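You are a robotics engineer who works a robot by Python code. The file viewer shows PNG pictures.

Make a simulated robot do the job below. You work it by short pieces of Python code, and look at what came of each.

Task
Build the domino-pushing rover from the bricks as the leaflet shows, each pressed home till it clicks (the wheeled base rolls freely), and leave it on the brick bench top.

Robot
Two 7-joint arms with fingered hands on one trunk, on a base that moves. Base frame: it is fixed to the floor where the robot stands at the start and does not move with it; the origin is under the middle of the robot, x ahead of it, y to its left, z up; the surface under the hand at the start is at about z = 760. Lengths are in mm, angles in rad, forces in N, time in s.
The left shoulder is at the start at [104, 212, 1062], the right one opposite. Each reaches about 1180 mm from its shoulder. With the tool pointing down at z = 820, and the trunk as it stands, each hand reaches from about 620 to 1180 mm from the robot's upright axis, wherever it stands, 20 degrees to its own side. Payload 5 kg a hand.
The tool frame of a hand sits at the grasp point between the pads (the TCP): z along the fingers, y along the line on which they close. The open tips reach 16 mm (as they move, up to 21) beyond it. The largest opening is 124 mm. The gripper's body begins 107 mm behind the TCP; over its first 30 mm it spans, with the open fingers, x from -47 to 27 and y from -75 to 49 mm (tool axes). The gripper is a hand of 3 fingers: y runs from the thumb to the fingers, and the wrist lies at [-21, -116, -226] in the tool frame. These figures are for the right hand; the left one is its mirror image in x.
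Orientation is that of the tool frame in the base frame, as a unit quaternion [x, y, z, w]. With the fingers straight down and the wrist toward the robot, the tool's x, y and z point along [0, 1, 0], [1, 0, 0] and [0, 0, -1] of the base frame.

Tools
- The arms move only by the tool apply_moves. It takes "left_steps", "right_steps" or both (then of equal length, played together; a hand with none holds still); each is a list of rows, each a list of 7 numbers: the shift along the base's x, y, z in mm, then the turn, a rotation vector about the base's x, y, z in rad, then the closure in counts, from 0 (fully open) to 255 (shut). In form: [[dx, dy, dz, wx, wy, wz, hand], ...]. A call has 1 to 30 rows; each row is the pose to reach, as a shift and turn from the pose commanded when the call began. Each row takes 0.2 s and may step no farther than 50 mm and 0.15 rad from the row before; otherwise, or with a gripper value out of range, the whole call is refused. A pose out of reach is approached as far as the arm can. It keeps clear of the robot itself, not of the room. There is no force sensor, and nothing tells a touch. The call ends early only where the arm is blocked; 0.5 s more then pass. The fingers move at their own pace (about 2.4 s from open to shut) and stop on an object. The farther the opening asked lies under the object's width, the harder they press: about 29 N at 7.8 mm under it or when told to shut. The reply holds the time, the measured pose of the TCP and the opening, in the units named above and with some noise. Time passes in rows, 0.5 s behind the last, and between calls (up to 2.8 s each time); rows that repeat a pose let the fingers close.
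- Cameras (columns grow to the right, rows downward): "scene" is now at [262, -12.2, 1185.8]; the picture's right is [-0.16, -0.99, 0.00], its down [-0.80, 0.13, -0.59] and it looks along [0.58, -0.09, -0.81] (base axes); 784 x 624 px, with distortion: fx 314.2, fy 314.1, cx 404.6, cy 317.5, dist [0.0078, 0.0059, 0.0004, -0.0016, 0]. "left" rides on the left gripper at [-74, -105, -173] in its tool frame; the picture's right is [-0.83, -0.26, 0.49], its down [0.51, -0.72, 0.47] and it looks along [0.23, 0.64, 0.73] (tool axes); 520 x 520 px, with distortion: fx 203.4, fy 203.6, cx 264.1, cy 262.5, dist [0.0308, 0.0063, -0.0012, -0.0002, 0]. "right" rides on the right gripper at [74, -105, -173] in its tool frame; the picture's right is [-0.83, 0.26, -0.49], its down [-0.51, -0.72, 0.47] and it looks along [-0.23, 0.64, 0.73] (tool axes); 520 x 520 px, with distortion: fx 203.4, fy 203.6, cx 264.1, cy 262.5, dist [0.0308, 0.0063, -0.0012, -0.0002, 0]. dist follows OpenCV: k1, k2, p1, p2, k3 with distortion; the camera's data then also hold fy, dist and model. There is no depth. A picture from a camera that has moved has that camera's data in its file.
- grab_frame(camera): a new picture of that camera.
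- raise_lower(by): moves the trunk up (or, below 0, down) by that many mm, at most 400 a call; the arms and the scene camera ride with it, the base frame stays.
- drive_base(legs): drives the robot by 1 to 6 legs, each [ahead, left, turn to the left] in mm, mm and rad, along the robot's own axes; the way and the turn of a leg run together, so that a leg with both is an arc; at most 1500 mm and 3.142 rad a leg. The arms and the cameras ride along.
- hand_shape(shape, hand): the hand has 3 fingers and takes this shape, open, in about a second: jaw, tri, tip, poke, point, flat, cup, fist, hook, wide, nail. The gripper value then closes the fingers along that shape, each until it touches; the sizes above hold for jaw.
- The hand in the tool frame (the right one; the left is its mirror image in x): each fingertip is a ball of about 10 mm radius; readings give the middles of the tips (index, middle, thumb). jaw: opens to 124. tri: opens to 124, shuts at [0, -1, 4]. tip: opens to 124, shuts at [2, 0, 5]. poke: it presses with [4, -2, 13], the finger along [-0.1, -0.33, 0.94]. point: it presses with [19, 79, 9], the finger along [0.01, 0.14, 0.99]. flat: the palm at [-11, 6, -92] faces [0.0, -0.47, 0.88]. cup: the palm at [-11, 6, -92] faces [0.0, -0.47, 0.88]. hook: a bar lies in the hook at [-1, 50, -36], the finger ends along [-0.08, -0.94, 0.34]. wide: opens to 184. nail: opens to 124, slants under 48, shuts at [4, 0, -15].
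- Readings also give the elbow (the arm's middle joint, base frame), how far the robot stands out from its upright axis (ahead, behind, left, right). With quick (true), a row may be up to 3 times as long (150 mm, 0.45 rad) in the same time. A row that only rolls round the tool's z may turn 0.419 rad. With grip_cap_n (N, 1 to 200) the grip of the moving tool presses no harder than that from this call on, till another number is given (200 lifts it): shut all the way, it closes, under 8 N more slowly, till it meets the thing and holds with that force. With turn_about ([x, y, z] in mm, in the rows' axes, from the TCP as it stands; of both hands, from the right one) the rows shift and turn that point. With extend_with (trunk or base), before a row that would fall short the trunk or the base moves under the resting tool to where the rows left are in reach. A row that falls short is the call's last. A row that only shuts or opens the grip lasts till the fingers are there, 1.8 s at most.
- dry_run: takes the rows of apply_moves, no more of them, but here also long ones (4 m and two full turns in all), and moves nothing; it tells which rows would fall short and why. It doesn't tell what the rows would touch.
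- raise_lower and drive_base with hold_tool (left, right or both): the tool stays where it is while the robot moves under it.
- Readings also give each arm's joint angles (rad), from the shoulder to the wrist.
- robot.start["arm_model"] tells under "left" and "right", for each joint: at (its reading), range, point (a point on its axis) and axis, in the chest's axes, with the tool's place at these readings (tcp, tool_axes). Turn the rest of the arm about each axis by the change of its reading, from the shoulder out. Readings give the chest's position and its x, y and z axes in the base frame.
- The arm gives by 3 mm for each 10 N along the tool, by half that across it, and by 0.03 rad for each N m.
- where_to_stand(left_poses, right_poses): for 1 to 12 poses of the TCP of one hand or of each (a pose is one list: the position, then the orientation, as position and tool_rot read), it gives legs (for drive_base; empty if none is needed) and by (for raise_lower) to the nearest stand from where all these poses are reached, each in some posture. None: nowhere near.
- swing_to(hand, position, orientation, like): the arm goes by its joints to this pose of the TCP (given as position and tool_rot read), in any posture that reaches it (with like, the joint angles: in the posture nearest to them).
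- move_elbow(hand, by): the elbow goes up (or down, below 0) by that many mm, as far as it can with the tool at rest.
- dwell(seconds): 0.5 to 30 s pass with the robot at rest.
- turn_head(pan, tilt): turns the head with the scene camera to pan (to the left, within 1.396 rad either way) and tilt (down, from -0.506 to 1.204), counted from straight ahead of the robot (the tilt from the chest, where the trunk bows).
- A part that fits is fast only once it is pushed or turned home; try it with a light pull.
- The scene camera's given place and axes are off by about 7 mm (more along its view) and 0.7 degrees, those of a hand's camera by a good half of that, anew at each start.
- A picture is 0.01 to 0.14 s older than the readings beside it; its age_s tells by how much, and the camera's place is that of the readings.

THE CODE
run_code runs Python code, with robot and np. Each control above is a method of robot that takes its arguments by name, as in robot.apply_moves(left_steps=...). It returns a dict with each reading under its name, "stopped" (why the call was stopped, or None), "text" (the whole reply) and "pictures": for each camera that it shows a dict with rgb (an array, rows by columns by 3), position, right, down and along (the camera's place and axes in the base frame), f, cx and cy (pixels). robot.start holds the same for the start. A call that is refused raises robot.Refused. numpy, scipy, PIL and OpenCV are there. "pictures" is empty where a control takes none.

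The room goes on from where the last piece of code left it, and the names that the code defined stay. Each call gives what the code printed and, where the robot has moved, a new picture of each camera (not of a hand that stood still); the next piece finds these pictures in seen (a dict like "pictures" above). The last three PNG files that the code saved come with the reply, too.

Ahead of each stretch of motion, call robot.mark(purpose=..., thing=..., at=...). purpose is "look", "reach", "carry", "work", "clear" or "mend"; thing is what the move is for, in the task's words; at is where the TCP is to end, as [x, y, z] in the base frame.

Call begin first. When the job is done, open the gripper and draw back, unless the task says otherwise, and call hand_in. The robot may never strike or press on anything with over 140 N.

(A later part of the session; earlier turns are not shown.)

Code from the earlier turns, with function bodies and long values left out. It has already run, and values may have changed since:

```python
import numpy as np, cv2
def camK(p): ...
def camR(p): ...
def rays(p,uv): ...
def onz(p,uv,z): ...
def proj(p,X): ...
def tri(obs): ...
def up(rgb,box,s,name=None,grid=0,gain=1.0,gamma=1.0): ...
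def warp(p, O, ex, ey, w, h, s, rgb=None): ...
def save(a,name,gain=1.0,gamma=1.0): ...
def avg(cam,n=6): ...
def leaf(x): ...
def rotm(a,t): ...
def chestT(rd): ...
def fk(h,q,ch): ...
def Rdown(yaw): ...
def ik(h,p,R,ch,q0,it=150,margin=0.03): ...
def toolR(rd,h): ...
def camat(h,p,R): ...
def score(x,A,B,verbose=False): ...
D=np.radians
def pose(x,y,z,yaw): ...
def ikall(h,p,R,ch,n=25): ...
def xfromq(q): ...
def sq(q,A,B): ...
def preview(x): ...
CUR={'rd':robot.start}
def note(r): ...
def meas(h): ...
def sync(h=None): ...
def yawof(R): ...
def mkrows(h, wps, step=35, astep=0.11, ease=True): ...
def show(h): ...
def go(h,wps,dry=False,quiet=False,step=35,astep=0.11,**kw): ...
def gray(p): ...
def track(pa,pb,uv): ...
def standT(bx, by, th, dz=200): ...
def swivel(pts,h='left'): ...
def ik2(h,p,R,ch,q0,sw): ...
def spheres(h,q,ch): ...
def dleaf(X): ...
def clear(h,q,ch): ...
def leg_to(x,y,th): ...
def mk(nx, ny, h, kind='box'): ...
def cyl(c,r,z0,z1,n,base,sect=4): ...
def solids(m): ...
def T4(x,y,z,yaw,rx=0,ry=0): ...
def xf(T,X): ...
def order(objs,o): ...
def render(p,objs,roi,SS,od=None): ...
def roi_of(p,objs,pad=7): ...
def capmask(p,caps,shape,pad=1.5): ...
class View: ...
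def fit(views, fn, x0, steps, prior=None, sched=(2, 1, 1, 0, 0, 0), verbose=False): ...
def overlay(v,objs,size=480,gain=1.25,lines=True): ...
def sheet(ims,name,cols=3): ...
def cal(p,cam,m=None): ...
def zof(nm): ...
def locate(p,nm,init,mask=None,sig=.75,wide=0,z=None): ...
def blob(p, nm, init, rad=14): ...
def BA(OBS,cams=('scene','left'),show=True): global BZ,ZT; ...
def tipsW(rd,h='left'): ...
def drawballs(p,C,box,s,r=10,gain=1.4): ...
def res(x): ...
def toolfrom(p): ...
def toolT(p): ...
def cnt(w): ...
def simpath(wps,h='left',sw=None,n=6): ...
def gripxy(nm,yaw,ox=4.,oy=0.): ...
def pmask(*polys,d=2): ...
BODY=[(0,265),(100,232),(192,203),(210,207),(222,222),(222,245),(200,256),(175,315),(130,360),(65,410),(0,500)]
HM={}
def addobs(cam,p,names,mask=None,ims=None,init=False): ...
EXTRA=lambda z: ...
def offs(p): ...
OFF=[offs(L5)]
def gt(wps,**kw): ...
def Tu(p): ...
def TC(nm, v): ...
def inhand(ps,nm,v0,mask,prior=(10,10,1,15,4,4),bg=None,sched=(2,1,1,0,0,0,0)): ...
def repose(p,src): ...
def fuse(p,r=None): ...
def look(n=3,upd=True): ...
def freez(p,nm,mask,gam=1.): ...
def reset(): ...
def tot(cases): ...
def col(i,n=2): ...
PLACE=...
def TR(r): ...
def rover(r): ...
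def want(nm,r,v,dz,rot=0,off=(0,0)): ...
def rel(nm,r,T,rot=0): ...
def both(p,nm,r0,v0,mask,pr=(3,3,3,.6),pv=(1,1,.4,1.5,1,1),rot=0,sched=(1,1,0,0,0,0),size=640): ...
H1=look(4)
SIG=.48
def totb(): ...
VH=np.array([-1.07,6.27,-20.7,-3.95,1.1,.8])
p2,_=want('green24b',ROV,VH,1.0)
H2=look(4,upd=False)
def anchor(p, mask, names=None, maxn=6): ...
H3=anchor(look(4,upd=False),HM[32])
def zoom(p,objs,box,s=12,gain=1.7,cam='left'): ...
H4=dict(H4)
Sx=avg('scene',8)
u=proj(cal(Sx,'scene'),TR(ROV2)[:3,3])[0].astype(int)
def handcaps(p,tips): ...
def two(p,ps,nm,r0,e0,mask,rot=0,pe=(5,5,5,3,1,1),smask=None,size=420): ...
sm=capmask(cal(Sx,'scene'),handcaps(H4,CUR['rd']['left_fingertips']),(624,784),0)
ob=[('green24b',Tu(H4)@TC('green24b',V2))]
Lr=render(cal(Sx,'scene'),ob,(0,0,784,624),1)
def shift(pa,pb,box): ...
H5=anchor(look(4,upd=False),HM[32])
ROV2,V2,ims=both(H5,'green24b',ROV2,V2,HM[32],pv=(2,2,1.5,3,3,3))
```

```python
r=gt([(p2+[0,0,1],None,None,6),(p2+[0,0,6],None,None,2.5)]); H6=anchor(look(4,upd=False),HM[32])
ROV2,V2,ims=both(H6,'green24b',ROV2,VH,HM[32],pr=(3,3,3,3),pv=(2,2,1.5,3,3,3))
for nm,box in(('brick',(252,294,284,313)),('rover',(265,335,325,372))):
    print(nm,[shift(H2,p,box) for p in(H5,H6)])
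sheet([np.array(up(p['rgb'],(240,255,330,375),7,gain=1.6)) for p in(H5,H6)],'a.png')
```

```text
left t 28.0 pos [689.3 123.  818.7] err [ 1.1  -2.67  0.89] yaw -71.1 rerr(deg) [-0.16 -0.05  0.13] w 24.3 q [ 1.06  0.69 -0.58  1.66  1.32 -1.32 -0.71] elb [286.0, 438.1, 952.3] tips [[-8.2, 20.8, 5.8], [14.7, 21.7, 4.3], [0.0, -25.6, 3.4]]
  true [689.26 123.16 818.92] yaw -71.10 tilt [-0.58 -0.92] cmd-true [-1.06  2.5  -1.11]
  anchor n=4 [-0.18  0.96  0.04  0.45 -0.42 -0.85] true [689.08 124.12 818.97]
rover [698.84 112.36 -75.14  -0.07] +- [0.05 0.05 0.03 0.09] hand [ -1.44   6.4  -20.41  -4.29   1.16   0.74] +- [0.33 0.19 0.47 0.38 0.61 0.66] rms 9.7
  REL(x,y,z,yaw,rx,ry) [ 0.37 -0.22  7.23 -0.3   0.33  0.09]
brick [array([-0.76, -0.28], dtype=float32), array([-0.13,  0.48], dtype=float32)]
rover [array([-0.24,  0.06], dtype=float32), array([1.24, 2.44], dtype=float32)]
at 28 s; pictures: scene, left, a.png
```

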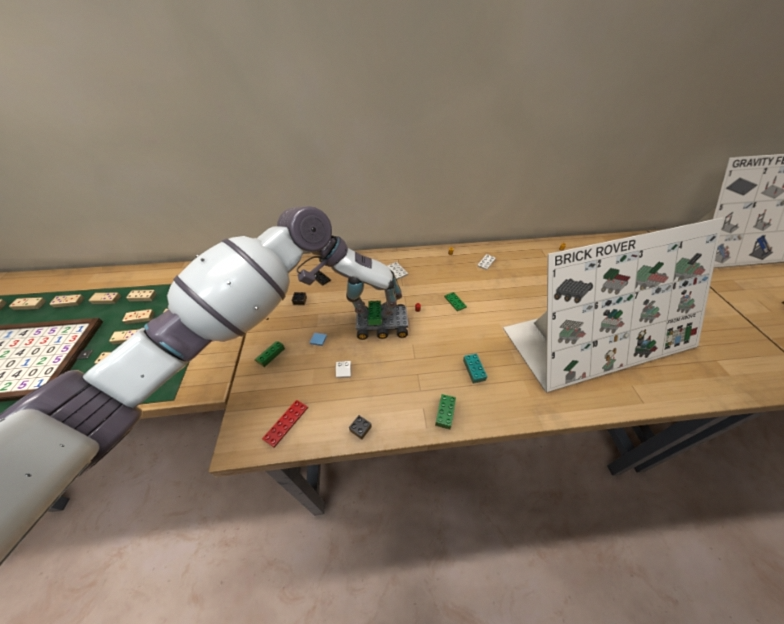

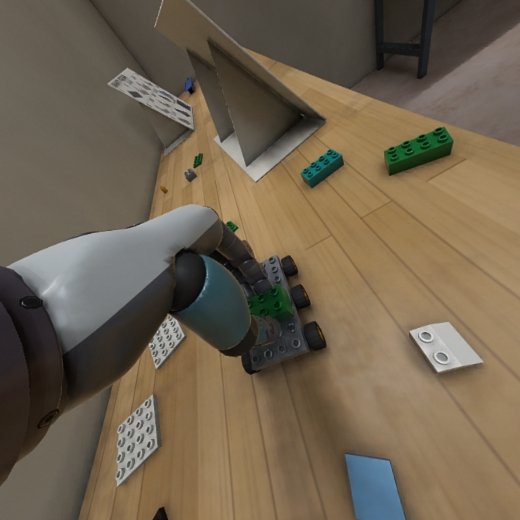

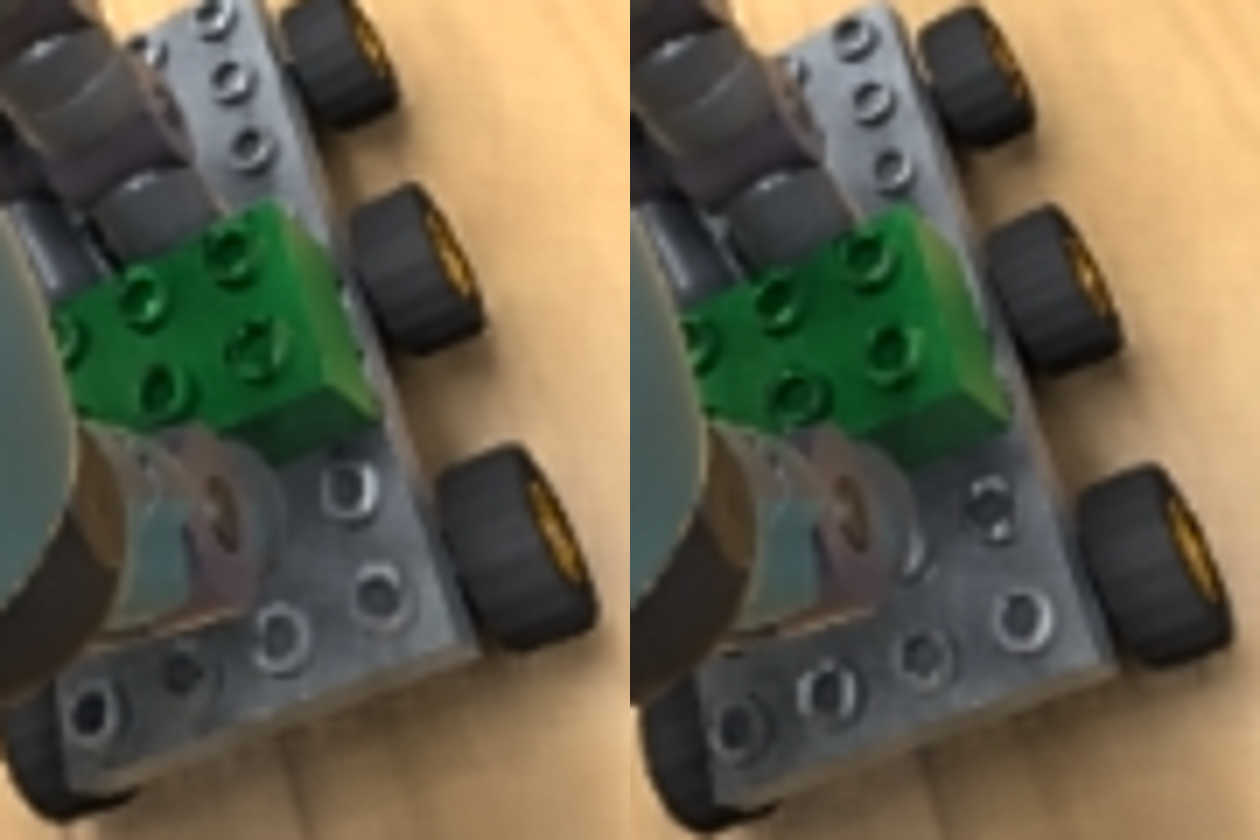

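```python
robot.mark(purpose='mend',thing='green 2x4 brick',at=[float(v) for v in p2])
VH=np.array([-1.2,6.33,-20.7,-4.05,1.1,.7]); ROV=ROV2.copy(); HS=[]
def state(p,nm,mask,rot=0,pv=(2,2,.05,1.5,.6,.6)):
    r,v,ims=both(p,nm,ROV2,VH,mask,pr=(3,3,3,.05),pv=pv,rot=rot); return r,v,ims
state(H6,'green24b',HM[32])
for dz in(4.0,2.5,1.0):
    r=gt([(p2+[0,0,dz-1],None,None,2.5)],quiet=True); p=anchor(look(4,upd=False),HM[32]); HS.append(p)
    ROV2,V2,ims=state(p,'green24b',HM[32]); print()
```

```text
rover [698.83 112.38 -75.15  -0.  ] +- [0.03 0.04 0.03 0.04] hand [ -1.19   6.51 -20.7   -4.42   1.1    0.59] +- [0.19 0.13 0.05 0.4  0.4  0.45] rms 9.7
  REL(x,y,z,yaw,rx,ry) [ 0.66 -0.1   6.87 -0.42  0.29 -0.06]
  true [688.99 124.15 816.12] yaw -71.12 tilt [-0.58 -0.94] cmd-true [-0.8   1.52 -1.31]
  anchor n=4 [ 0.12  0.58 -0.27  0.28 -0.28 -0.66] true [689.12 124.72 815.85]
rover [698.79 112.42 -75.15   0.02] +- [0.04 0.04 0.03 0.04] hand [ -1.2    6.5  -20.7   -4.32   0.92   0.57] +- [0.18 0.14 0.05 0.36 0.43 0.42] rms 10.8
  REL(x,y,z,yaw,rx,ry) [ 0.14  0.07  3.74 -0.33  0.1  -0.12]

  true [689.29 125.01 814.79] yaw -71.11 tilt [-0.58 -0.88] cmd-true [-1.09  0.66 -1.47]
  anchor n=4 [-0.   -0.52 -0.03  0.03 -0.16 -0.93] true [689.29 124.49 814.75]
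rover [698.87 112.47 -75.16   0.01] +- [0.03 0.04 0.03 0.04] hand [ -1.04   6.48 -20.7   -4.62   1.13   0.49] +- [0.16 0.13 0.05 0.35 0.4  0.44] rms 10.2
  REL(x,y,z,yaw,rx,ry) [ 0.6   0.11  2.65 -0.62  0.32 -0.13]

  true [689.32 124.98 814.74] yaw -71.10 tilt [-0.47 -0.83] cmd-true [-1.12  0.69 -2.93]
  anchor n=4 [-0.12 -0.63 -0.07 -0.48  0.33 -1.04] true [689.2  124.35 814.68]
rover [698.82 112.36 -75.16   0.03] +- [0.03 0.04 0.03 0.04] hand [ -1.08   6.52 -20.69  -4.54   0.94   0.76] +- [0.17 0.14 0.05 0.35 0.42 0.42] rms 10.1
  REL(x,y,z,yaw,rx,ry) [ 0.53  0.1   2.57 -0.54  0.19  0.12]
at 30 s; pictures: scene, left
```

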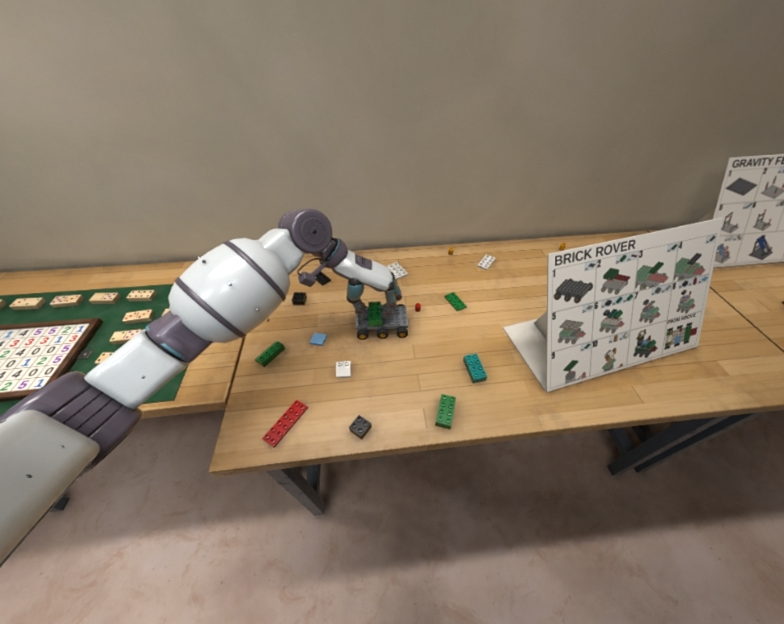

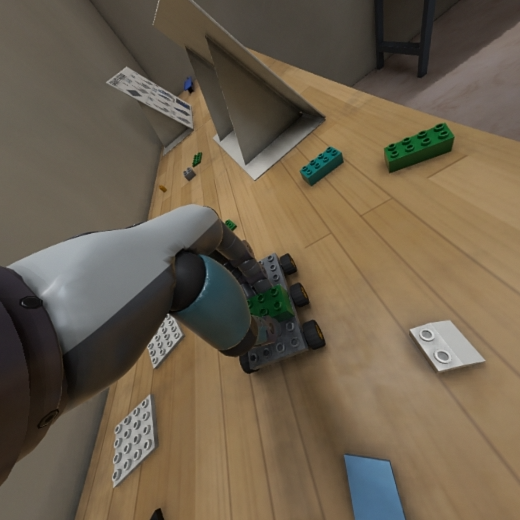

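```python
robot.mark(purpose='work',thing='green 2x4 brick',at=[float(v) for v in p2])
for dz in(-4,-10):
    r=gt([(p2+[0,0,dz-1],None,None,2.0)],quiet=True); p=anchor(look(4,upd=False),HM[32]); HS.append(p)
    ROV2,V2,ims=state(p,'green24b',HM[32],pv=(2,2,1,1.5,.6,.6)); print()
    if toolfrom(p)[0][2]<812.8: break
sheet([np.array(up(q_['rgb'],(240,255,330,375),6,gain=1.6)) for q_ in HS[2:]],'a.png')
```

```text
true [689.61 124.91 814.17] yaw -71.03 tilt [-0.21 -0.94] cmd-true [-1.41  0.76 -7.36]
  anchor n=4 [-0.58 -0.44  0.06 -0.49  0.45 -1.82] true [689.02 124.47 814.23]
rover [698.77 112.43 -75.16   0.  ] +- [0.03 0.04 0.03 0.04] hand [ -0.81   6.79 -20.69  -4.13   1.2    0.55] +- [0.3  0.16 0.38 0.36 0.42 0.42] rms 10.3
  REL(x,y,z,yaw,rx,ry) [ 0.79  0.41  2.17 -0.1   0.67 -0.23]

  true [689.17 123.21 813.98] yaw -71.05 tilt [ 0.05 -1.15] cmd-true [ -0.98   2.46 -13.17]
  anchor n=4 [ 0.13  0.83 -0.41  0.1   0.06 -0.4 ] true [689.31 124.04 813.57]
rover [698.83 111.85 -75.15   0.03] +- [0.03 0.04 0.03 0.04] hand [ -0.6    6.52 -20.39  -4.18   1.03   0.71] +- [0.32 0.17 0.42 0.36 0.43 0.45] rms 10.0
  REL(x,y,z,yaw,rx,ry) [ 0.98  0.46  1.81 -0.1   0.73 -0.34]
at 32 s; pictures: scene, a.png
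```

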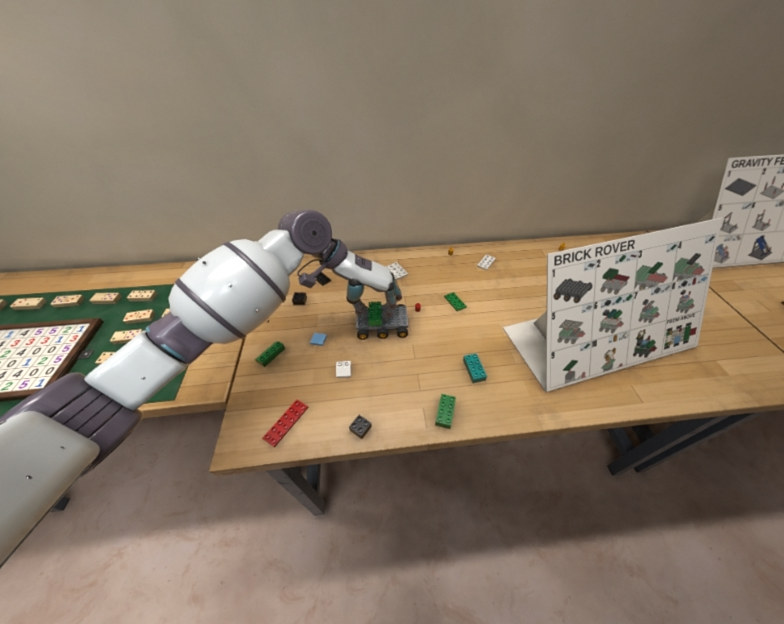

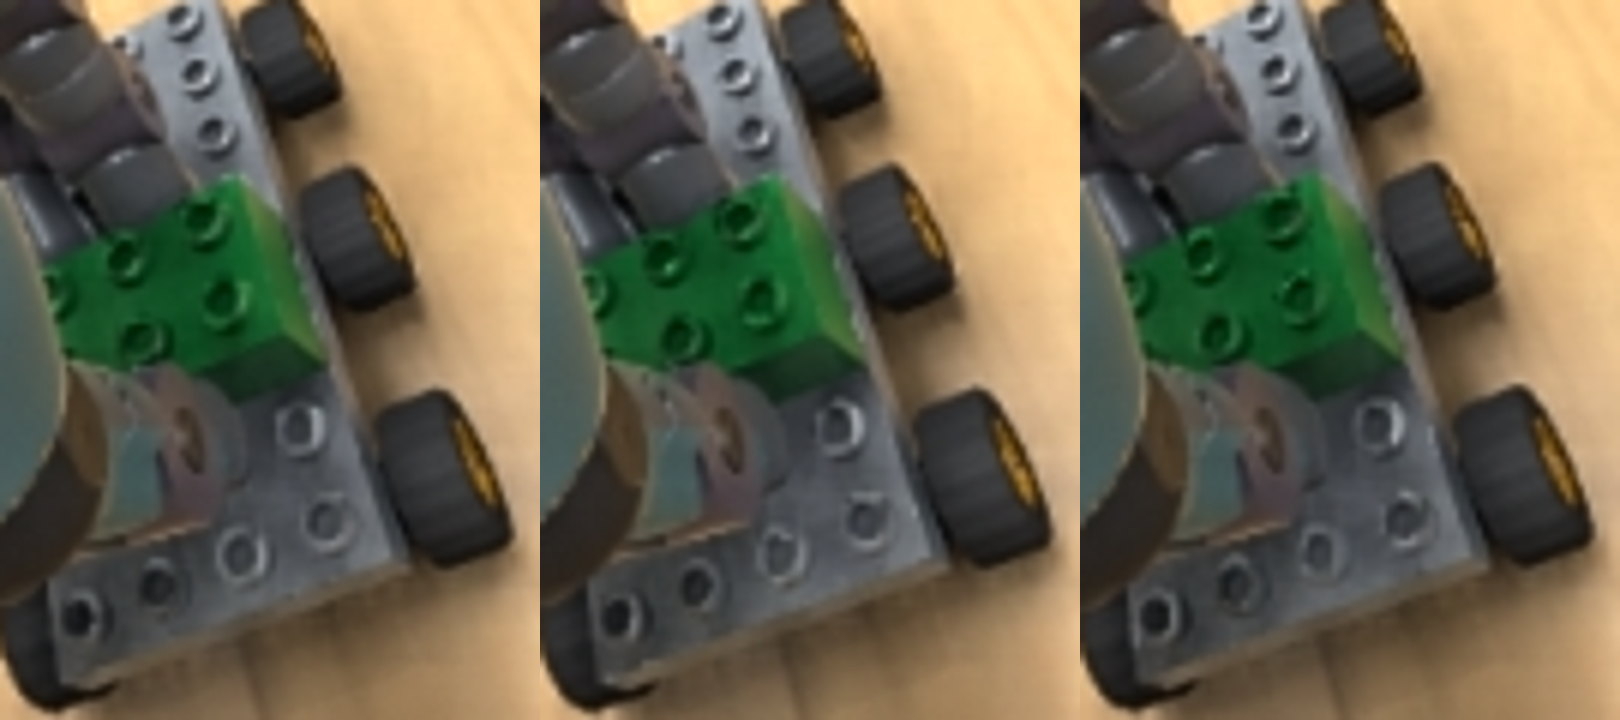

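```python
robot.mark(purpose='work',thing='green 2x4 brick',at=[689.,125.,832.])
r=gt([(p2+[0,0,2.0],None,None,5),(None,None,cnt(46))]); 
r=gt([(p2+[0,0,31],None,None,12)]); p=look(5); 
up(p['rgb'],(220,240,340,400),6,'a.png',grid=20,gain=1.5); HP1=p
```

```text
left t 33.6 pos [688.4 125.4 816. ] err [ 0.2  -0.27  2.19] yaw -71.1 rerr(deg) [-0.12 -0.27  0.13] w 46.7 q [ 1.06  0.69 -0.58  1.66  1.32 -1.32 -0.72] elb [283.7, 437.0, 953.3] tips [[-9.2, 33.2, 5.8], [14.9, 33.1, 4.5], [-0.2, -33.4, 2.8]]
left t 34.6 pos [688.7 125.5 843.6] err [ 0.5  -0.17  0.79] yaw -71.1 rerr(deg) [-0.12 -0.27  0.13] w 46.8 q [ 1.09  0.69 -0.57  1.68  1.33 -1.35 -0.68] elb [288.9, 439.4, 963.6] tips [[-9.2, 33.2, 5.8], [14.9, 33.1, 4.5], [-0.7, -34.4, 4.5]]
  true [689.04 125.16 844.13] yaw -71.10 tilt [-0.48 -0.93] cmd-true [-0.84  0.51 -1.31]
at 35 s; pictures: scene, left, a.png
```

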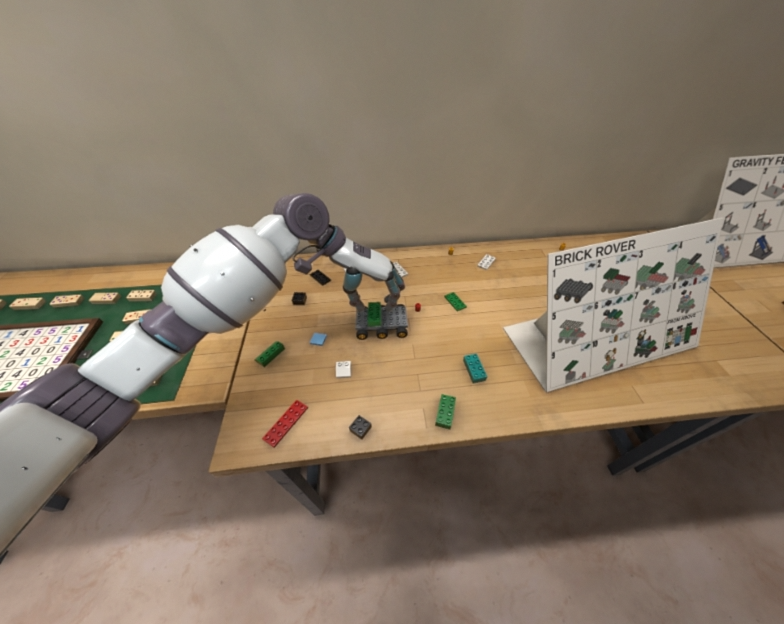

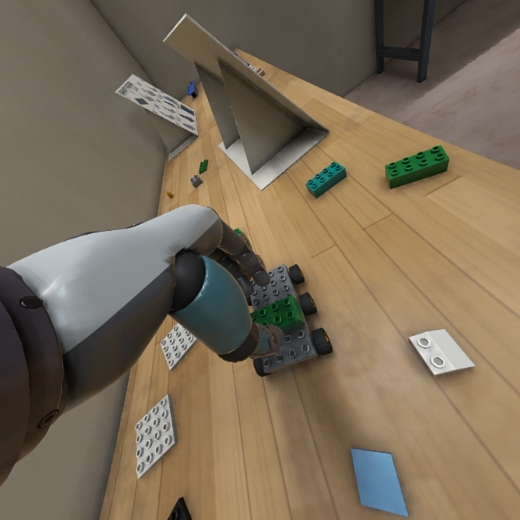

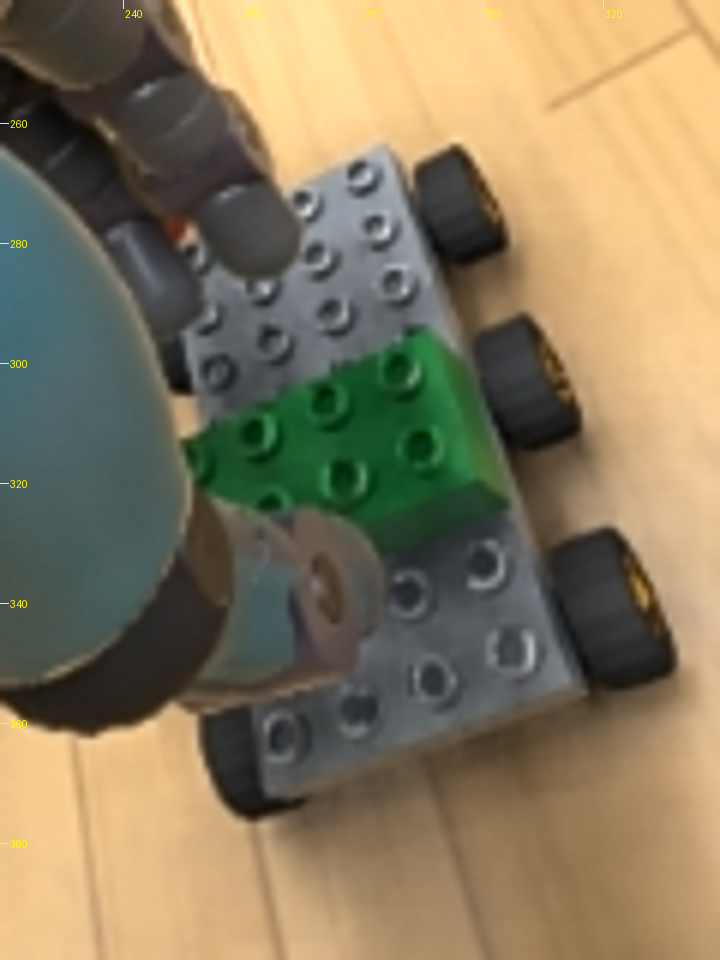

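```python
HM[46]=pmask(BODY,[(170,250),(205,254),(228,273),(245,299),(251,320),(262,324),(272,323),(281,329),(283,339),(278,350),(262,356),(246,359),(234,362),(218,357),(170,315)],[(200,210),(222,220),(242,235),(250,243),(262,258),(269,277),(266,284),(254,285),(252,293),(246,297),(225,275),(200,256)],d=1)
def seat(p,nm,r0,mask,e0=(0,0,1,0,0,0),pe=(3,3,3,3,2,2),rot=0,size=640,sched=(1,1,0,0,0,0)):
    def fn(x,k):
        xx,yy,zz=PLACE[nm]; return [o for o in rover(x[:4]) if o[0]!=nm]+[(nm,TR(x[:4])@T4(xx,yy,zz,D(rot))@TC(nm,x[4:]))]
    x0=np.r_[r0[:3],0,e0]; vw=View(cal(p,'left'),fn(x0,0),mask=mask,sig=SIG,pad=7,SS=5)
    x,sd=fit([vw],fn,x0,(.3,.3,.3,.3,.3,.3,.3,.6,1,1),prior=np.r_[5,5,3,.3,pe],sched=sched)
    print('rover',x[:4],'SEAT',nm,x[4:],'+-',sd[4:],'rms %.1f'%vw.rms); return x[:4],x[4:],[overlay(vw,fn(x,0),size,1.5),overlay(vw,fn(x,0),size,1.5,lines=False)]
HP1=anchor(HP1,HM[46])
ROV2,E,ims=seat(HP1,'green24b',ROV2,HM[46]); sheet(ims,'a.png')
_=seat(HP1,'green24b',ROV2,HM[46],pe=(.02,.02,3,.02,.02,.02))
```

```text
anchor n=5 [ 0.23 -0.43  0.   -0.28  0.15 -0.42] true [689.27 124.73 844.13]
rover [698.44 113.56 -75.16   0.24] SEAT green24b [ 0.07 -1.3   2.79 -0.09  0.96  0.99] +- [0.28 0.18 0.47 0.27 0.45 0.48] rms 10.7
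rover [698.46 113.53 -75.18   0.18] SEAT green24b [ 0.   -0.01  2.7  -0.    0.    0.  ] +- [0.02 0.02 0.18 0.02 0.02 0.02] rms 11.2
at 35 s; pictures: a.png
```

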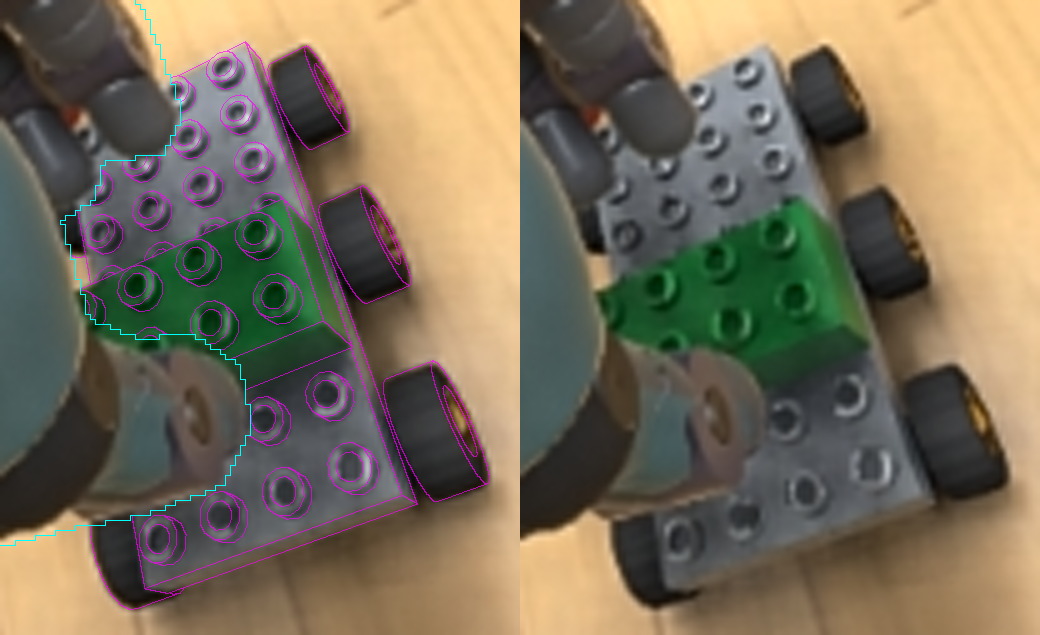

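```python
OFF[0]=offs(HP1)
Tb=TR(ROV2)@T4(*PLACE['green24b'],0); Rp=Rdown(D(ROV2[2])); c=Tb[:3,3]-Rp@np.array([3,0,0]); print(c)
r=gt([(np.r_[c[:2],843],Rp,cnt(20)),(None,None,250),(np.r_[c[:2],836],None,None,4),(np.r_[c[:2],830],None,None,3)]); p=look(4,upd=False)
up(p['rgb'],(220,240,340,400),6,'a.png',grid=20,gain=1.5); HP2=p
```

```text
[691.44 128.26 791.53]
left t 37.6 pos [691.3 128.4 833.9] err [ 0.93 -0.79  5.21] yaw -75.1 rerr(deg) [-0.21  0.01  0.21] w 3.4 q [ 1.1   0.69 -0.59  1.65  1.35 -1.37 -0.77] elb [294.0, 435.9, 964.6] tips [[-7.9, 7.5, 3.7], [15.0, 9.7, 3.4], [0.6, -12.1, 4.7]]
  true [690.93 128.58 834.11] yaw -75.06 tilt [-0.19 -0.06] cmd-true [-0.56  0.61 -5.43]
at 38 s; pictures: scene, left, a.png
```

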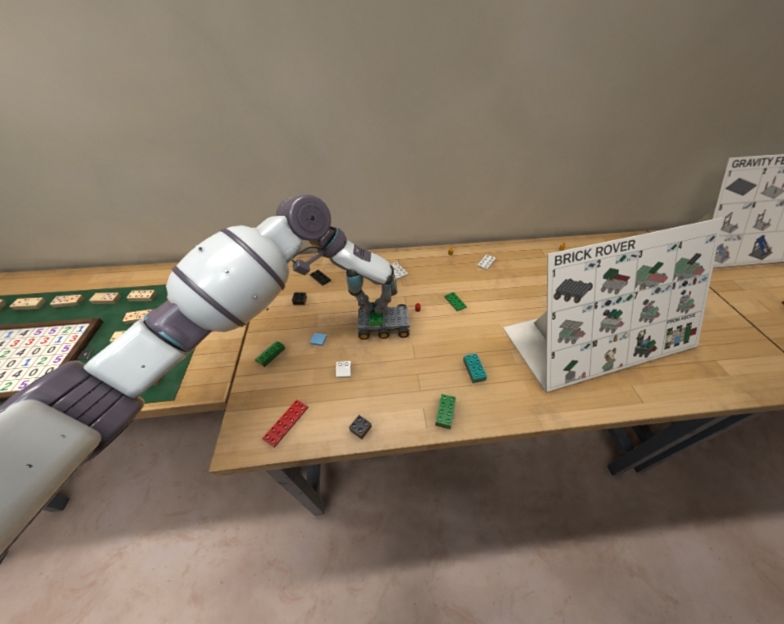

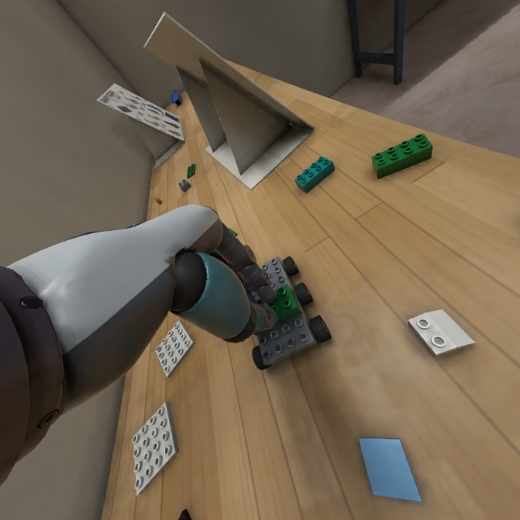

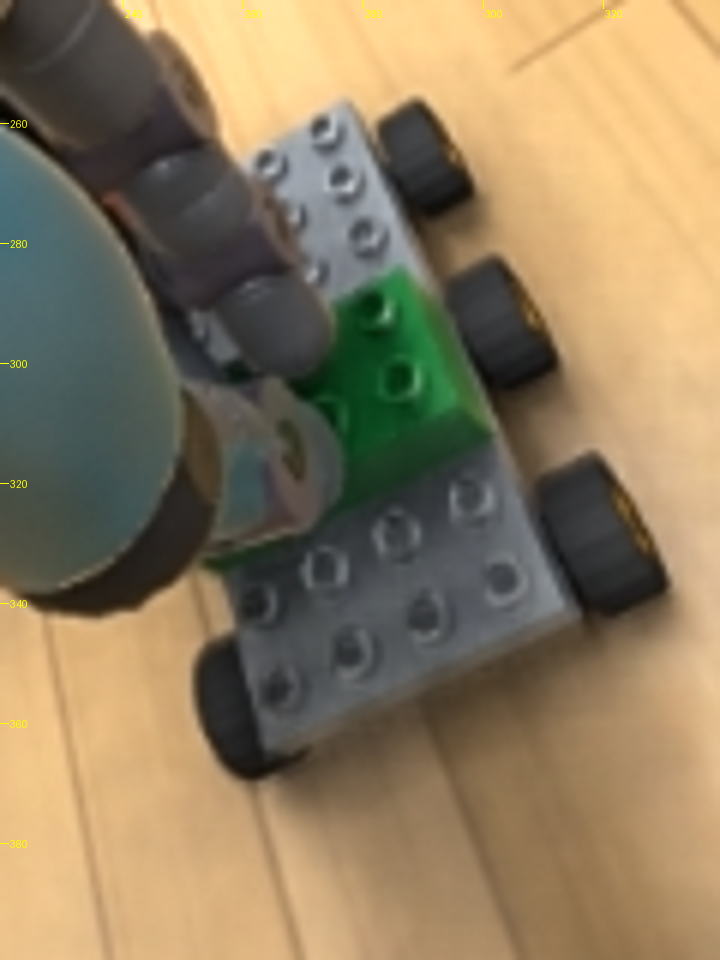

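```python
HM[0]=pmask(BODY,[(170,250),(205,254),(228,270),(244,290),(250,302),(265,301),(273,309),(277,318),(272,328),(255,332),(243,339),(225,343),(205,335),(170,315)],[(200,210),(222,220),(240,241),(249,245),(256,260),(268,274),(271,285),(275,295),(272,302),(250,304),(225,275),(200,256)],d=1)
HP2=anchor(HP2,HM[0]); ROV2,E,ims=seat(HP2,'green24b',ROV2,HM[0],e0=(0,-1,2.8,0,0,0)); sheet(ims,'a.png')
for z in(824,818):
    r=gt([(np.r_[c[:2],z],None,None,3)],quiet=True); p=anchor(look(4,upd=False),HM[0]); ROV2,E,ims=seat(p,'green24b',ROV2,HM[0],e0=E); print()
    if toolfrom(p)[0][2]<831.8: break
sheet(ims,'b.png'); HP3=p
```

```text
anchor n=6 [-0.47 -0.63  0.54 -0.75 -0.83  0.23] true [690.46 127.95 834.65]
rover [699.16 110.06 -75.11  -0.3 ] SEAT green24b [-0.77 -1.22  3.83 -1.99 -3.3   1.24] +- [0.34 0.25 0.62 0.38 0.65 0.76] rms 10.3
  true [691.18 127.25 834.79] yaw -74.92 tilt [-0.11 -0.42] cmd-true [ -0.81   1.94 -12.1 ]
  anchor n=6 [-0.59 -0.37  0.14 -0.67 -0.96 -0.94] true [690.59 126.89 834.93]
rover [699.62 108.26 -75.08  -0.47] SEAT green24b [-1.42 -1.41  5.37 -3.03 -4.39  2.35] +- [0.45 0.24 0.81 0.34 0.6  0.81] rms 9.6

  true [691.13 126.91 833.98] yaw -74.96 tilt [ 0.04 -0.73] cmd-true [ -0.75   2.28 -17.29]
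  anchor n=6 [-0.32 -0.76 -0.49 -0.34 -0.95  0.78] true [690.81 126.15 833.49]
rover [699.04 110.34 -75.11  -0.31] SEAT green24b [-0.02 -1.34  3.76 -2.28 -2.98  0.92] +- [0.26 0.22 0.57 0.33 0.57 0.7 ] rms 9.9
at 41 s; pictures: scene, a.png, b.png
```

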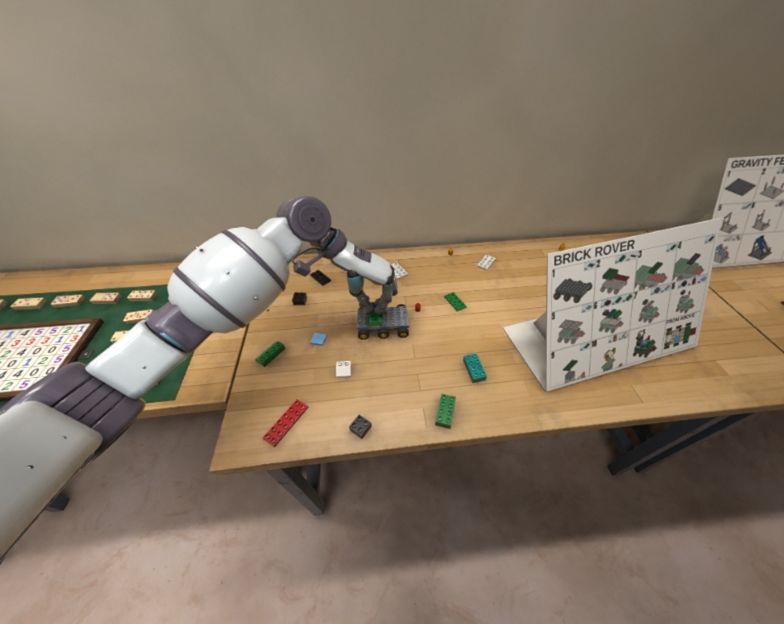

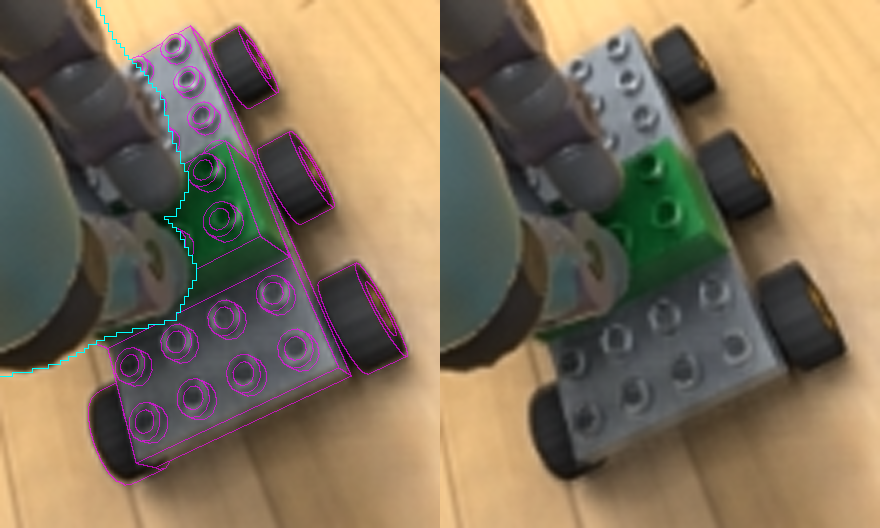

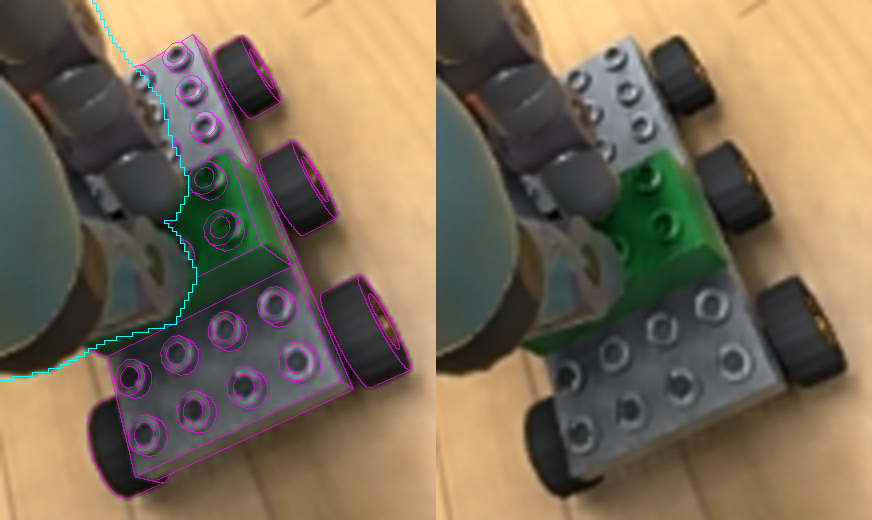

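```python
robot.mark(purpose='mend',thing='green 2x4 brick',at=[float(c[0]),float(c[1]),848.])
r=gt([(np.r_[c[:2],836],None,None,6),(np.r_[c[:2],848],None,cnt(10),6),(None,None,cnt(58))]); p=anchor(look(6),HM[58]); OFF[0]=offs(p); HP4=p
ROV2,E,ims=seat(p,'green24b',ROV2,HM[58],e0=(0,-1,2.8,0,0,0),size=760); sheet(ims,'a.png')
```

```text
left t 43.6 pos [691.  128.7 849.9] err [ 0.63 -0.49  3.21] yaw -75.1 rerr(deg) [ 0.03 -0.08  0.21] w 56.9 q [ 1.11  0.69 -0.58  1.66  1.35 -1.39 -0.75] elb [297.0, 440.0, 970.9] tips [[-9.0, 38.6, 4.7], [16.0, 38.7, 4.6], [0.1, -39.9, 2.7]]
  true [691.4  128.68 849.63] yaw -75.12 tilt [-0.14  0.16] cmd-true [-1.02  0.51 -2.95]
  anchor n=6 [-0.96  0.38 -1.68 -0.18 -0.16  0.6 ] true [690.44 129.07 847.95]
rover [700.1  107.55 -74.68  -0.31] SEAT green24b [-1.59 -1.96  6.7   0.18 -0.69 -1.99] +- [0.66 0.4  0.93 0.68 1.   1.32] rms 16.5
at 44 s; pictures: scene, left, a.png
```

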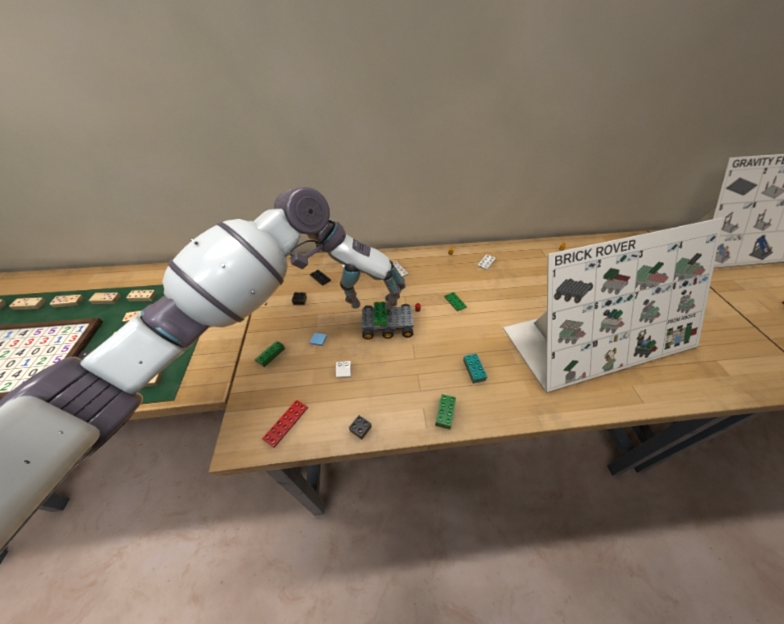

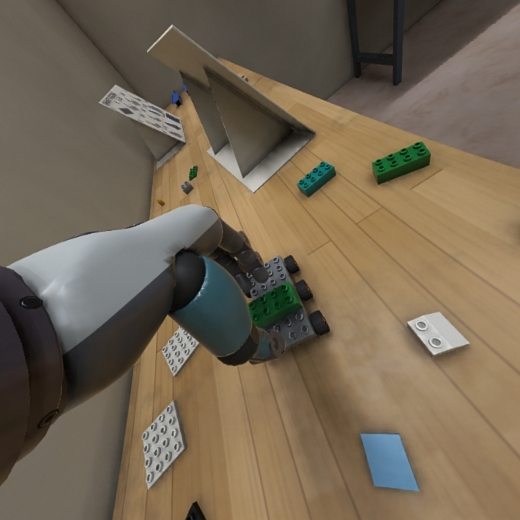

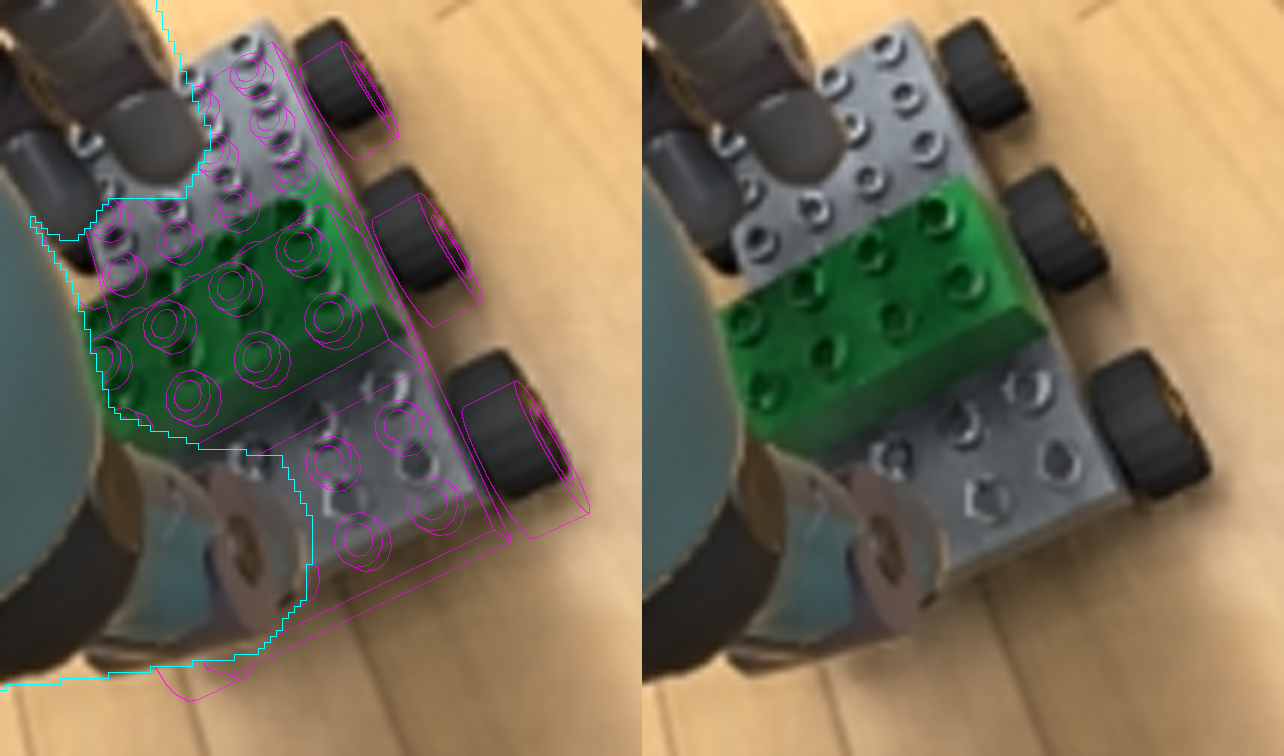

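```python
def findrov(p,r0,mask,extra=lambda r:[],rng=24,st=3,cam='left'):
    u=np.array([np.cos(D(r0[2])),np.sin(D(r0[2])),0,0]); r0=np.r_[r0[:3],0]; q=cal(p,cam); best=[]
    ob=rover(r0)+extra(r0); mm=np.linalg.norm(q['position']-TR(r0)[:3,3])/q['f']
    vw=View(q,ob,mask=mask,sig=SIG,pad=int(7+rng/mm),SS=2)
    for s in np.arange(-rng,rng+.1,st):
        r=r0+u*s; vw.setup(rover(r)+extra(r),1); best.append((vw.cost,s))
    best.sort(); print('  roll search',[(round(float(c),3),float(s)) for c,s in best[:4]]); return r0+u*best[0][1]
ex=lambda r:[('green24b',TR(r)@T4(*PLACE['green24b'],0)@T4(0,-1,2.8,0))]
ROV2=findrov(HP4,ROV2,HM[58],ex)
ROV2,E,ims=seat(HP4,'green24b',ROV2,HM[58],e0=(0,-1,2.8,0,0,0),size=760); sheet(ims,'a.png')
Sx=avg('scene',8); sm=capmask(cal(Sx,'scene'),handcaps(HP4,CUR['rd']['left_fingertips']),(624,784),1)
x,ims=two(HP4,Sx,'green24b',ROV2,E,HM[58],smask=sm,pe=(5,5,5,3,3,3),size=640); sheet(ims,'b.png')
```

```text
roll search [(0.191, 9.0), (0.203, 6.0), (0.274, 3.0), (0.314, 12.0)]
rover [701.78  99.56 -75.17   0.11] SEAT green24b [ 1.78 -0.79  0.57 -0.43  0.12 -0.58] +- [0.29 0.17 0.34 0.31 0.49 0.6 ] rms 10.1
rover [701.71  99.68 -75.18   0.34] [702.94  99.89 -75.3   -0.49] REL [ 0.79 -1.4   2.12 -0.48 -0.24 -0.53] +- [0.19 0.15 0.25 0.24 0.4  0.45]
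at 44 s; pictures: a.png, b.png
```

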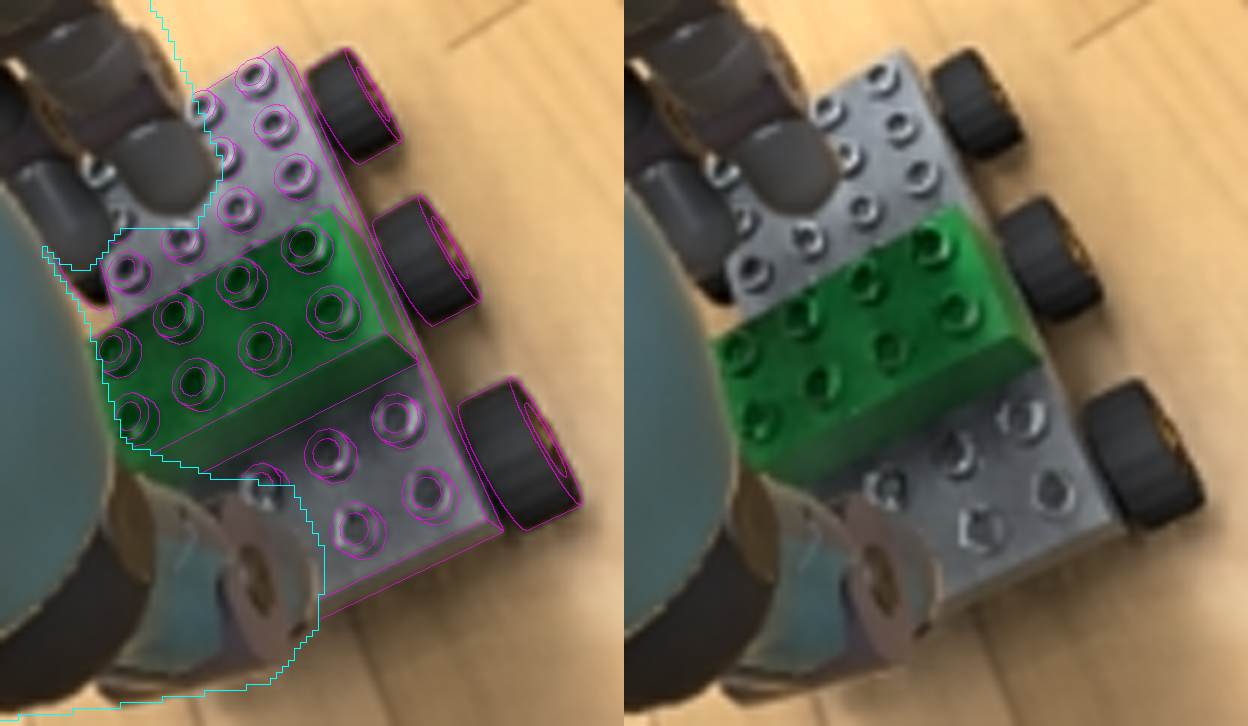

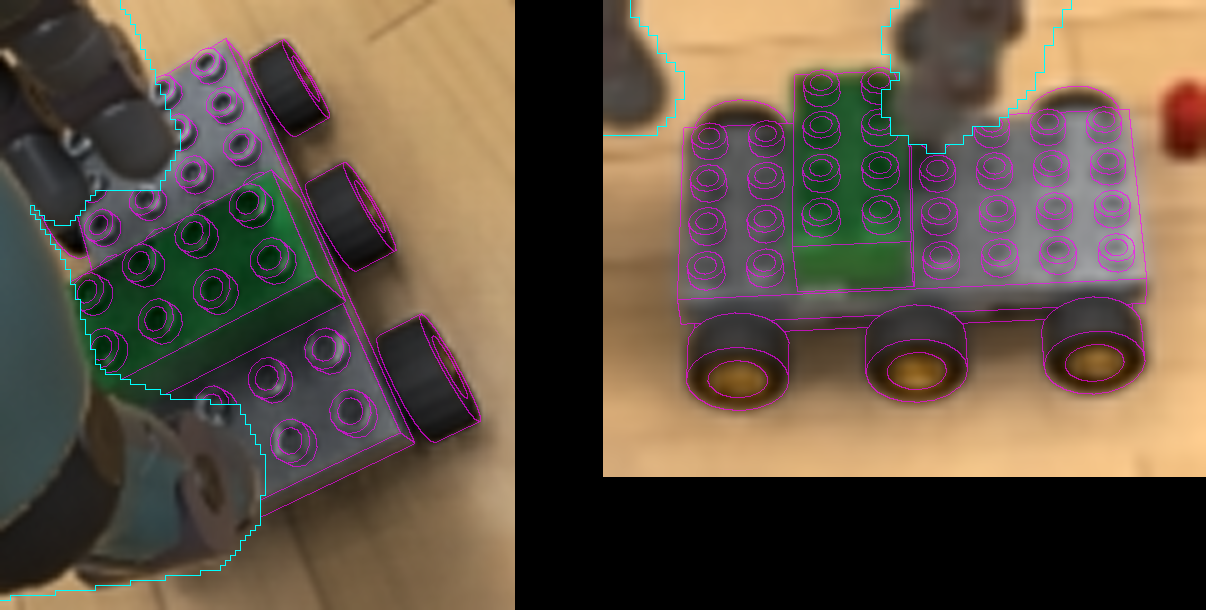

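```python
Tb=TR(ROV2)@T4(*PLACE['green24b'],0); Rp=Rdown(D(ROV2[2])); uy=Tb[:3,1]; c=Tb[:3,3]-Rp@np.array([3,0,0])-1.4*uy; print(c)
robot.mark(purpose='work',thing='green 2x4 brick',at=[float(c[0]),float(c[1]),832.])
r=gt([(np.r_[c[:2],845],Rp,cnt(30)),(None,None,250),(np.r_[c[:2],837],None,None,4),(np.r_[c[:2],833],None,None,2),(np.r_[(c+1.7*uy)[:2],833],None,None,1)]); p=anchor(look(6,upd=False),HM[0]); c=c+1.7*uy
HM[0]=pmask(BODY,[(170,250),(205,254),(228,270),(244,290),(250,302),(265,301),(273,309),(276,318),(271,327),(255,331),(243,335),(236,339),(225,342),(205,335),(170,315)],[(200,210),(222,220),(240,241),(249,245),(256,260),(268,274),(271,285),(274,295),(271,301),(250,304),(225,275),(200,256)],d=1)
ex=lambda r:[('green24b',TR(r)@T4(*PLACE['green24b'],0)@T4(0,0,2.5,0))]
ROV2=findrov(p,ROV2,HM[0],ex,rng=9)
ROV2,E,ims=seat(p,'green24b',ROV2,HM[0],e0=(0,0,2.5,0,0,0),pe=(3,3,.3,3,1,1),size=700); sheet(ims,'a.png'); HP5=p
```

```text
[693.43 113.9  791.4 ]
left t 47.5 pos [694.6 114.1 834.2] err [-0.4  -0.36  2.47] yaw -75.1 rerr(deg) [0.18 0.05 0.28] w 3.2 q [ 1.11  0.66 -0.6   1.64  1.33 -1.38 -0.75] elb [303.6, 426.8, 960.4] tips [[-7.8, 10.1, 3.9], [15.0, 10.3, 3.5], [0.1, -12.1, 3.3]]
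  true [695.08 113.65 834.26] yaw -75.08 tilt [-0.16  0.18] cmd-true [-0.08  0.81 -2.53]
  anchor n=4 [ 0.19 -0.36 -0.09 -0.21  0.07 -0.46] true [695.27 113.29 834.17]
  roll search [(0.217, -3.0), (0.239, 0.0), (0.303, -6.0), (0.358, -9.0)]
rover [701.83 101.25 -75.14   0.07] SEAT green24b [ 0.92 -0.47  2.59 -1.93 -0.35  1.45] +- [0.16 0.16 0.26 0.24 0.5  0.57] rms 10.3
at 48 s; pictures: scene, left, a.png
```

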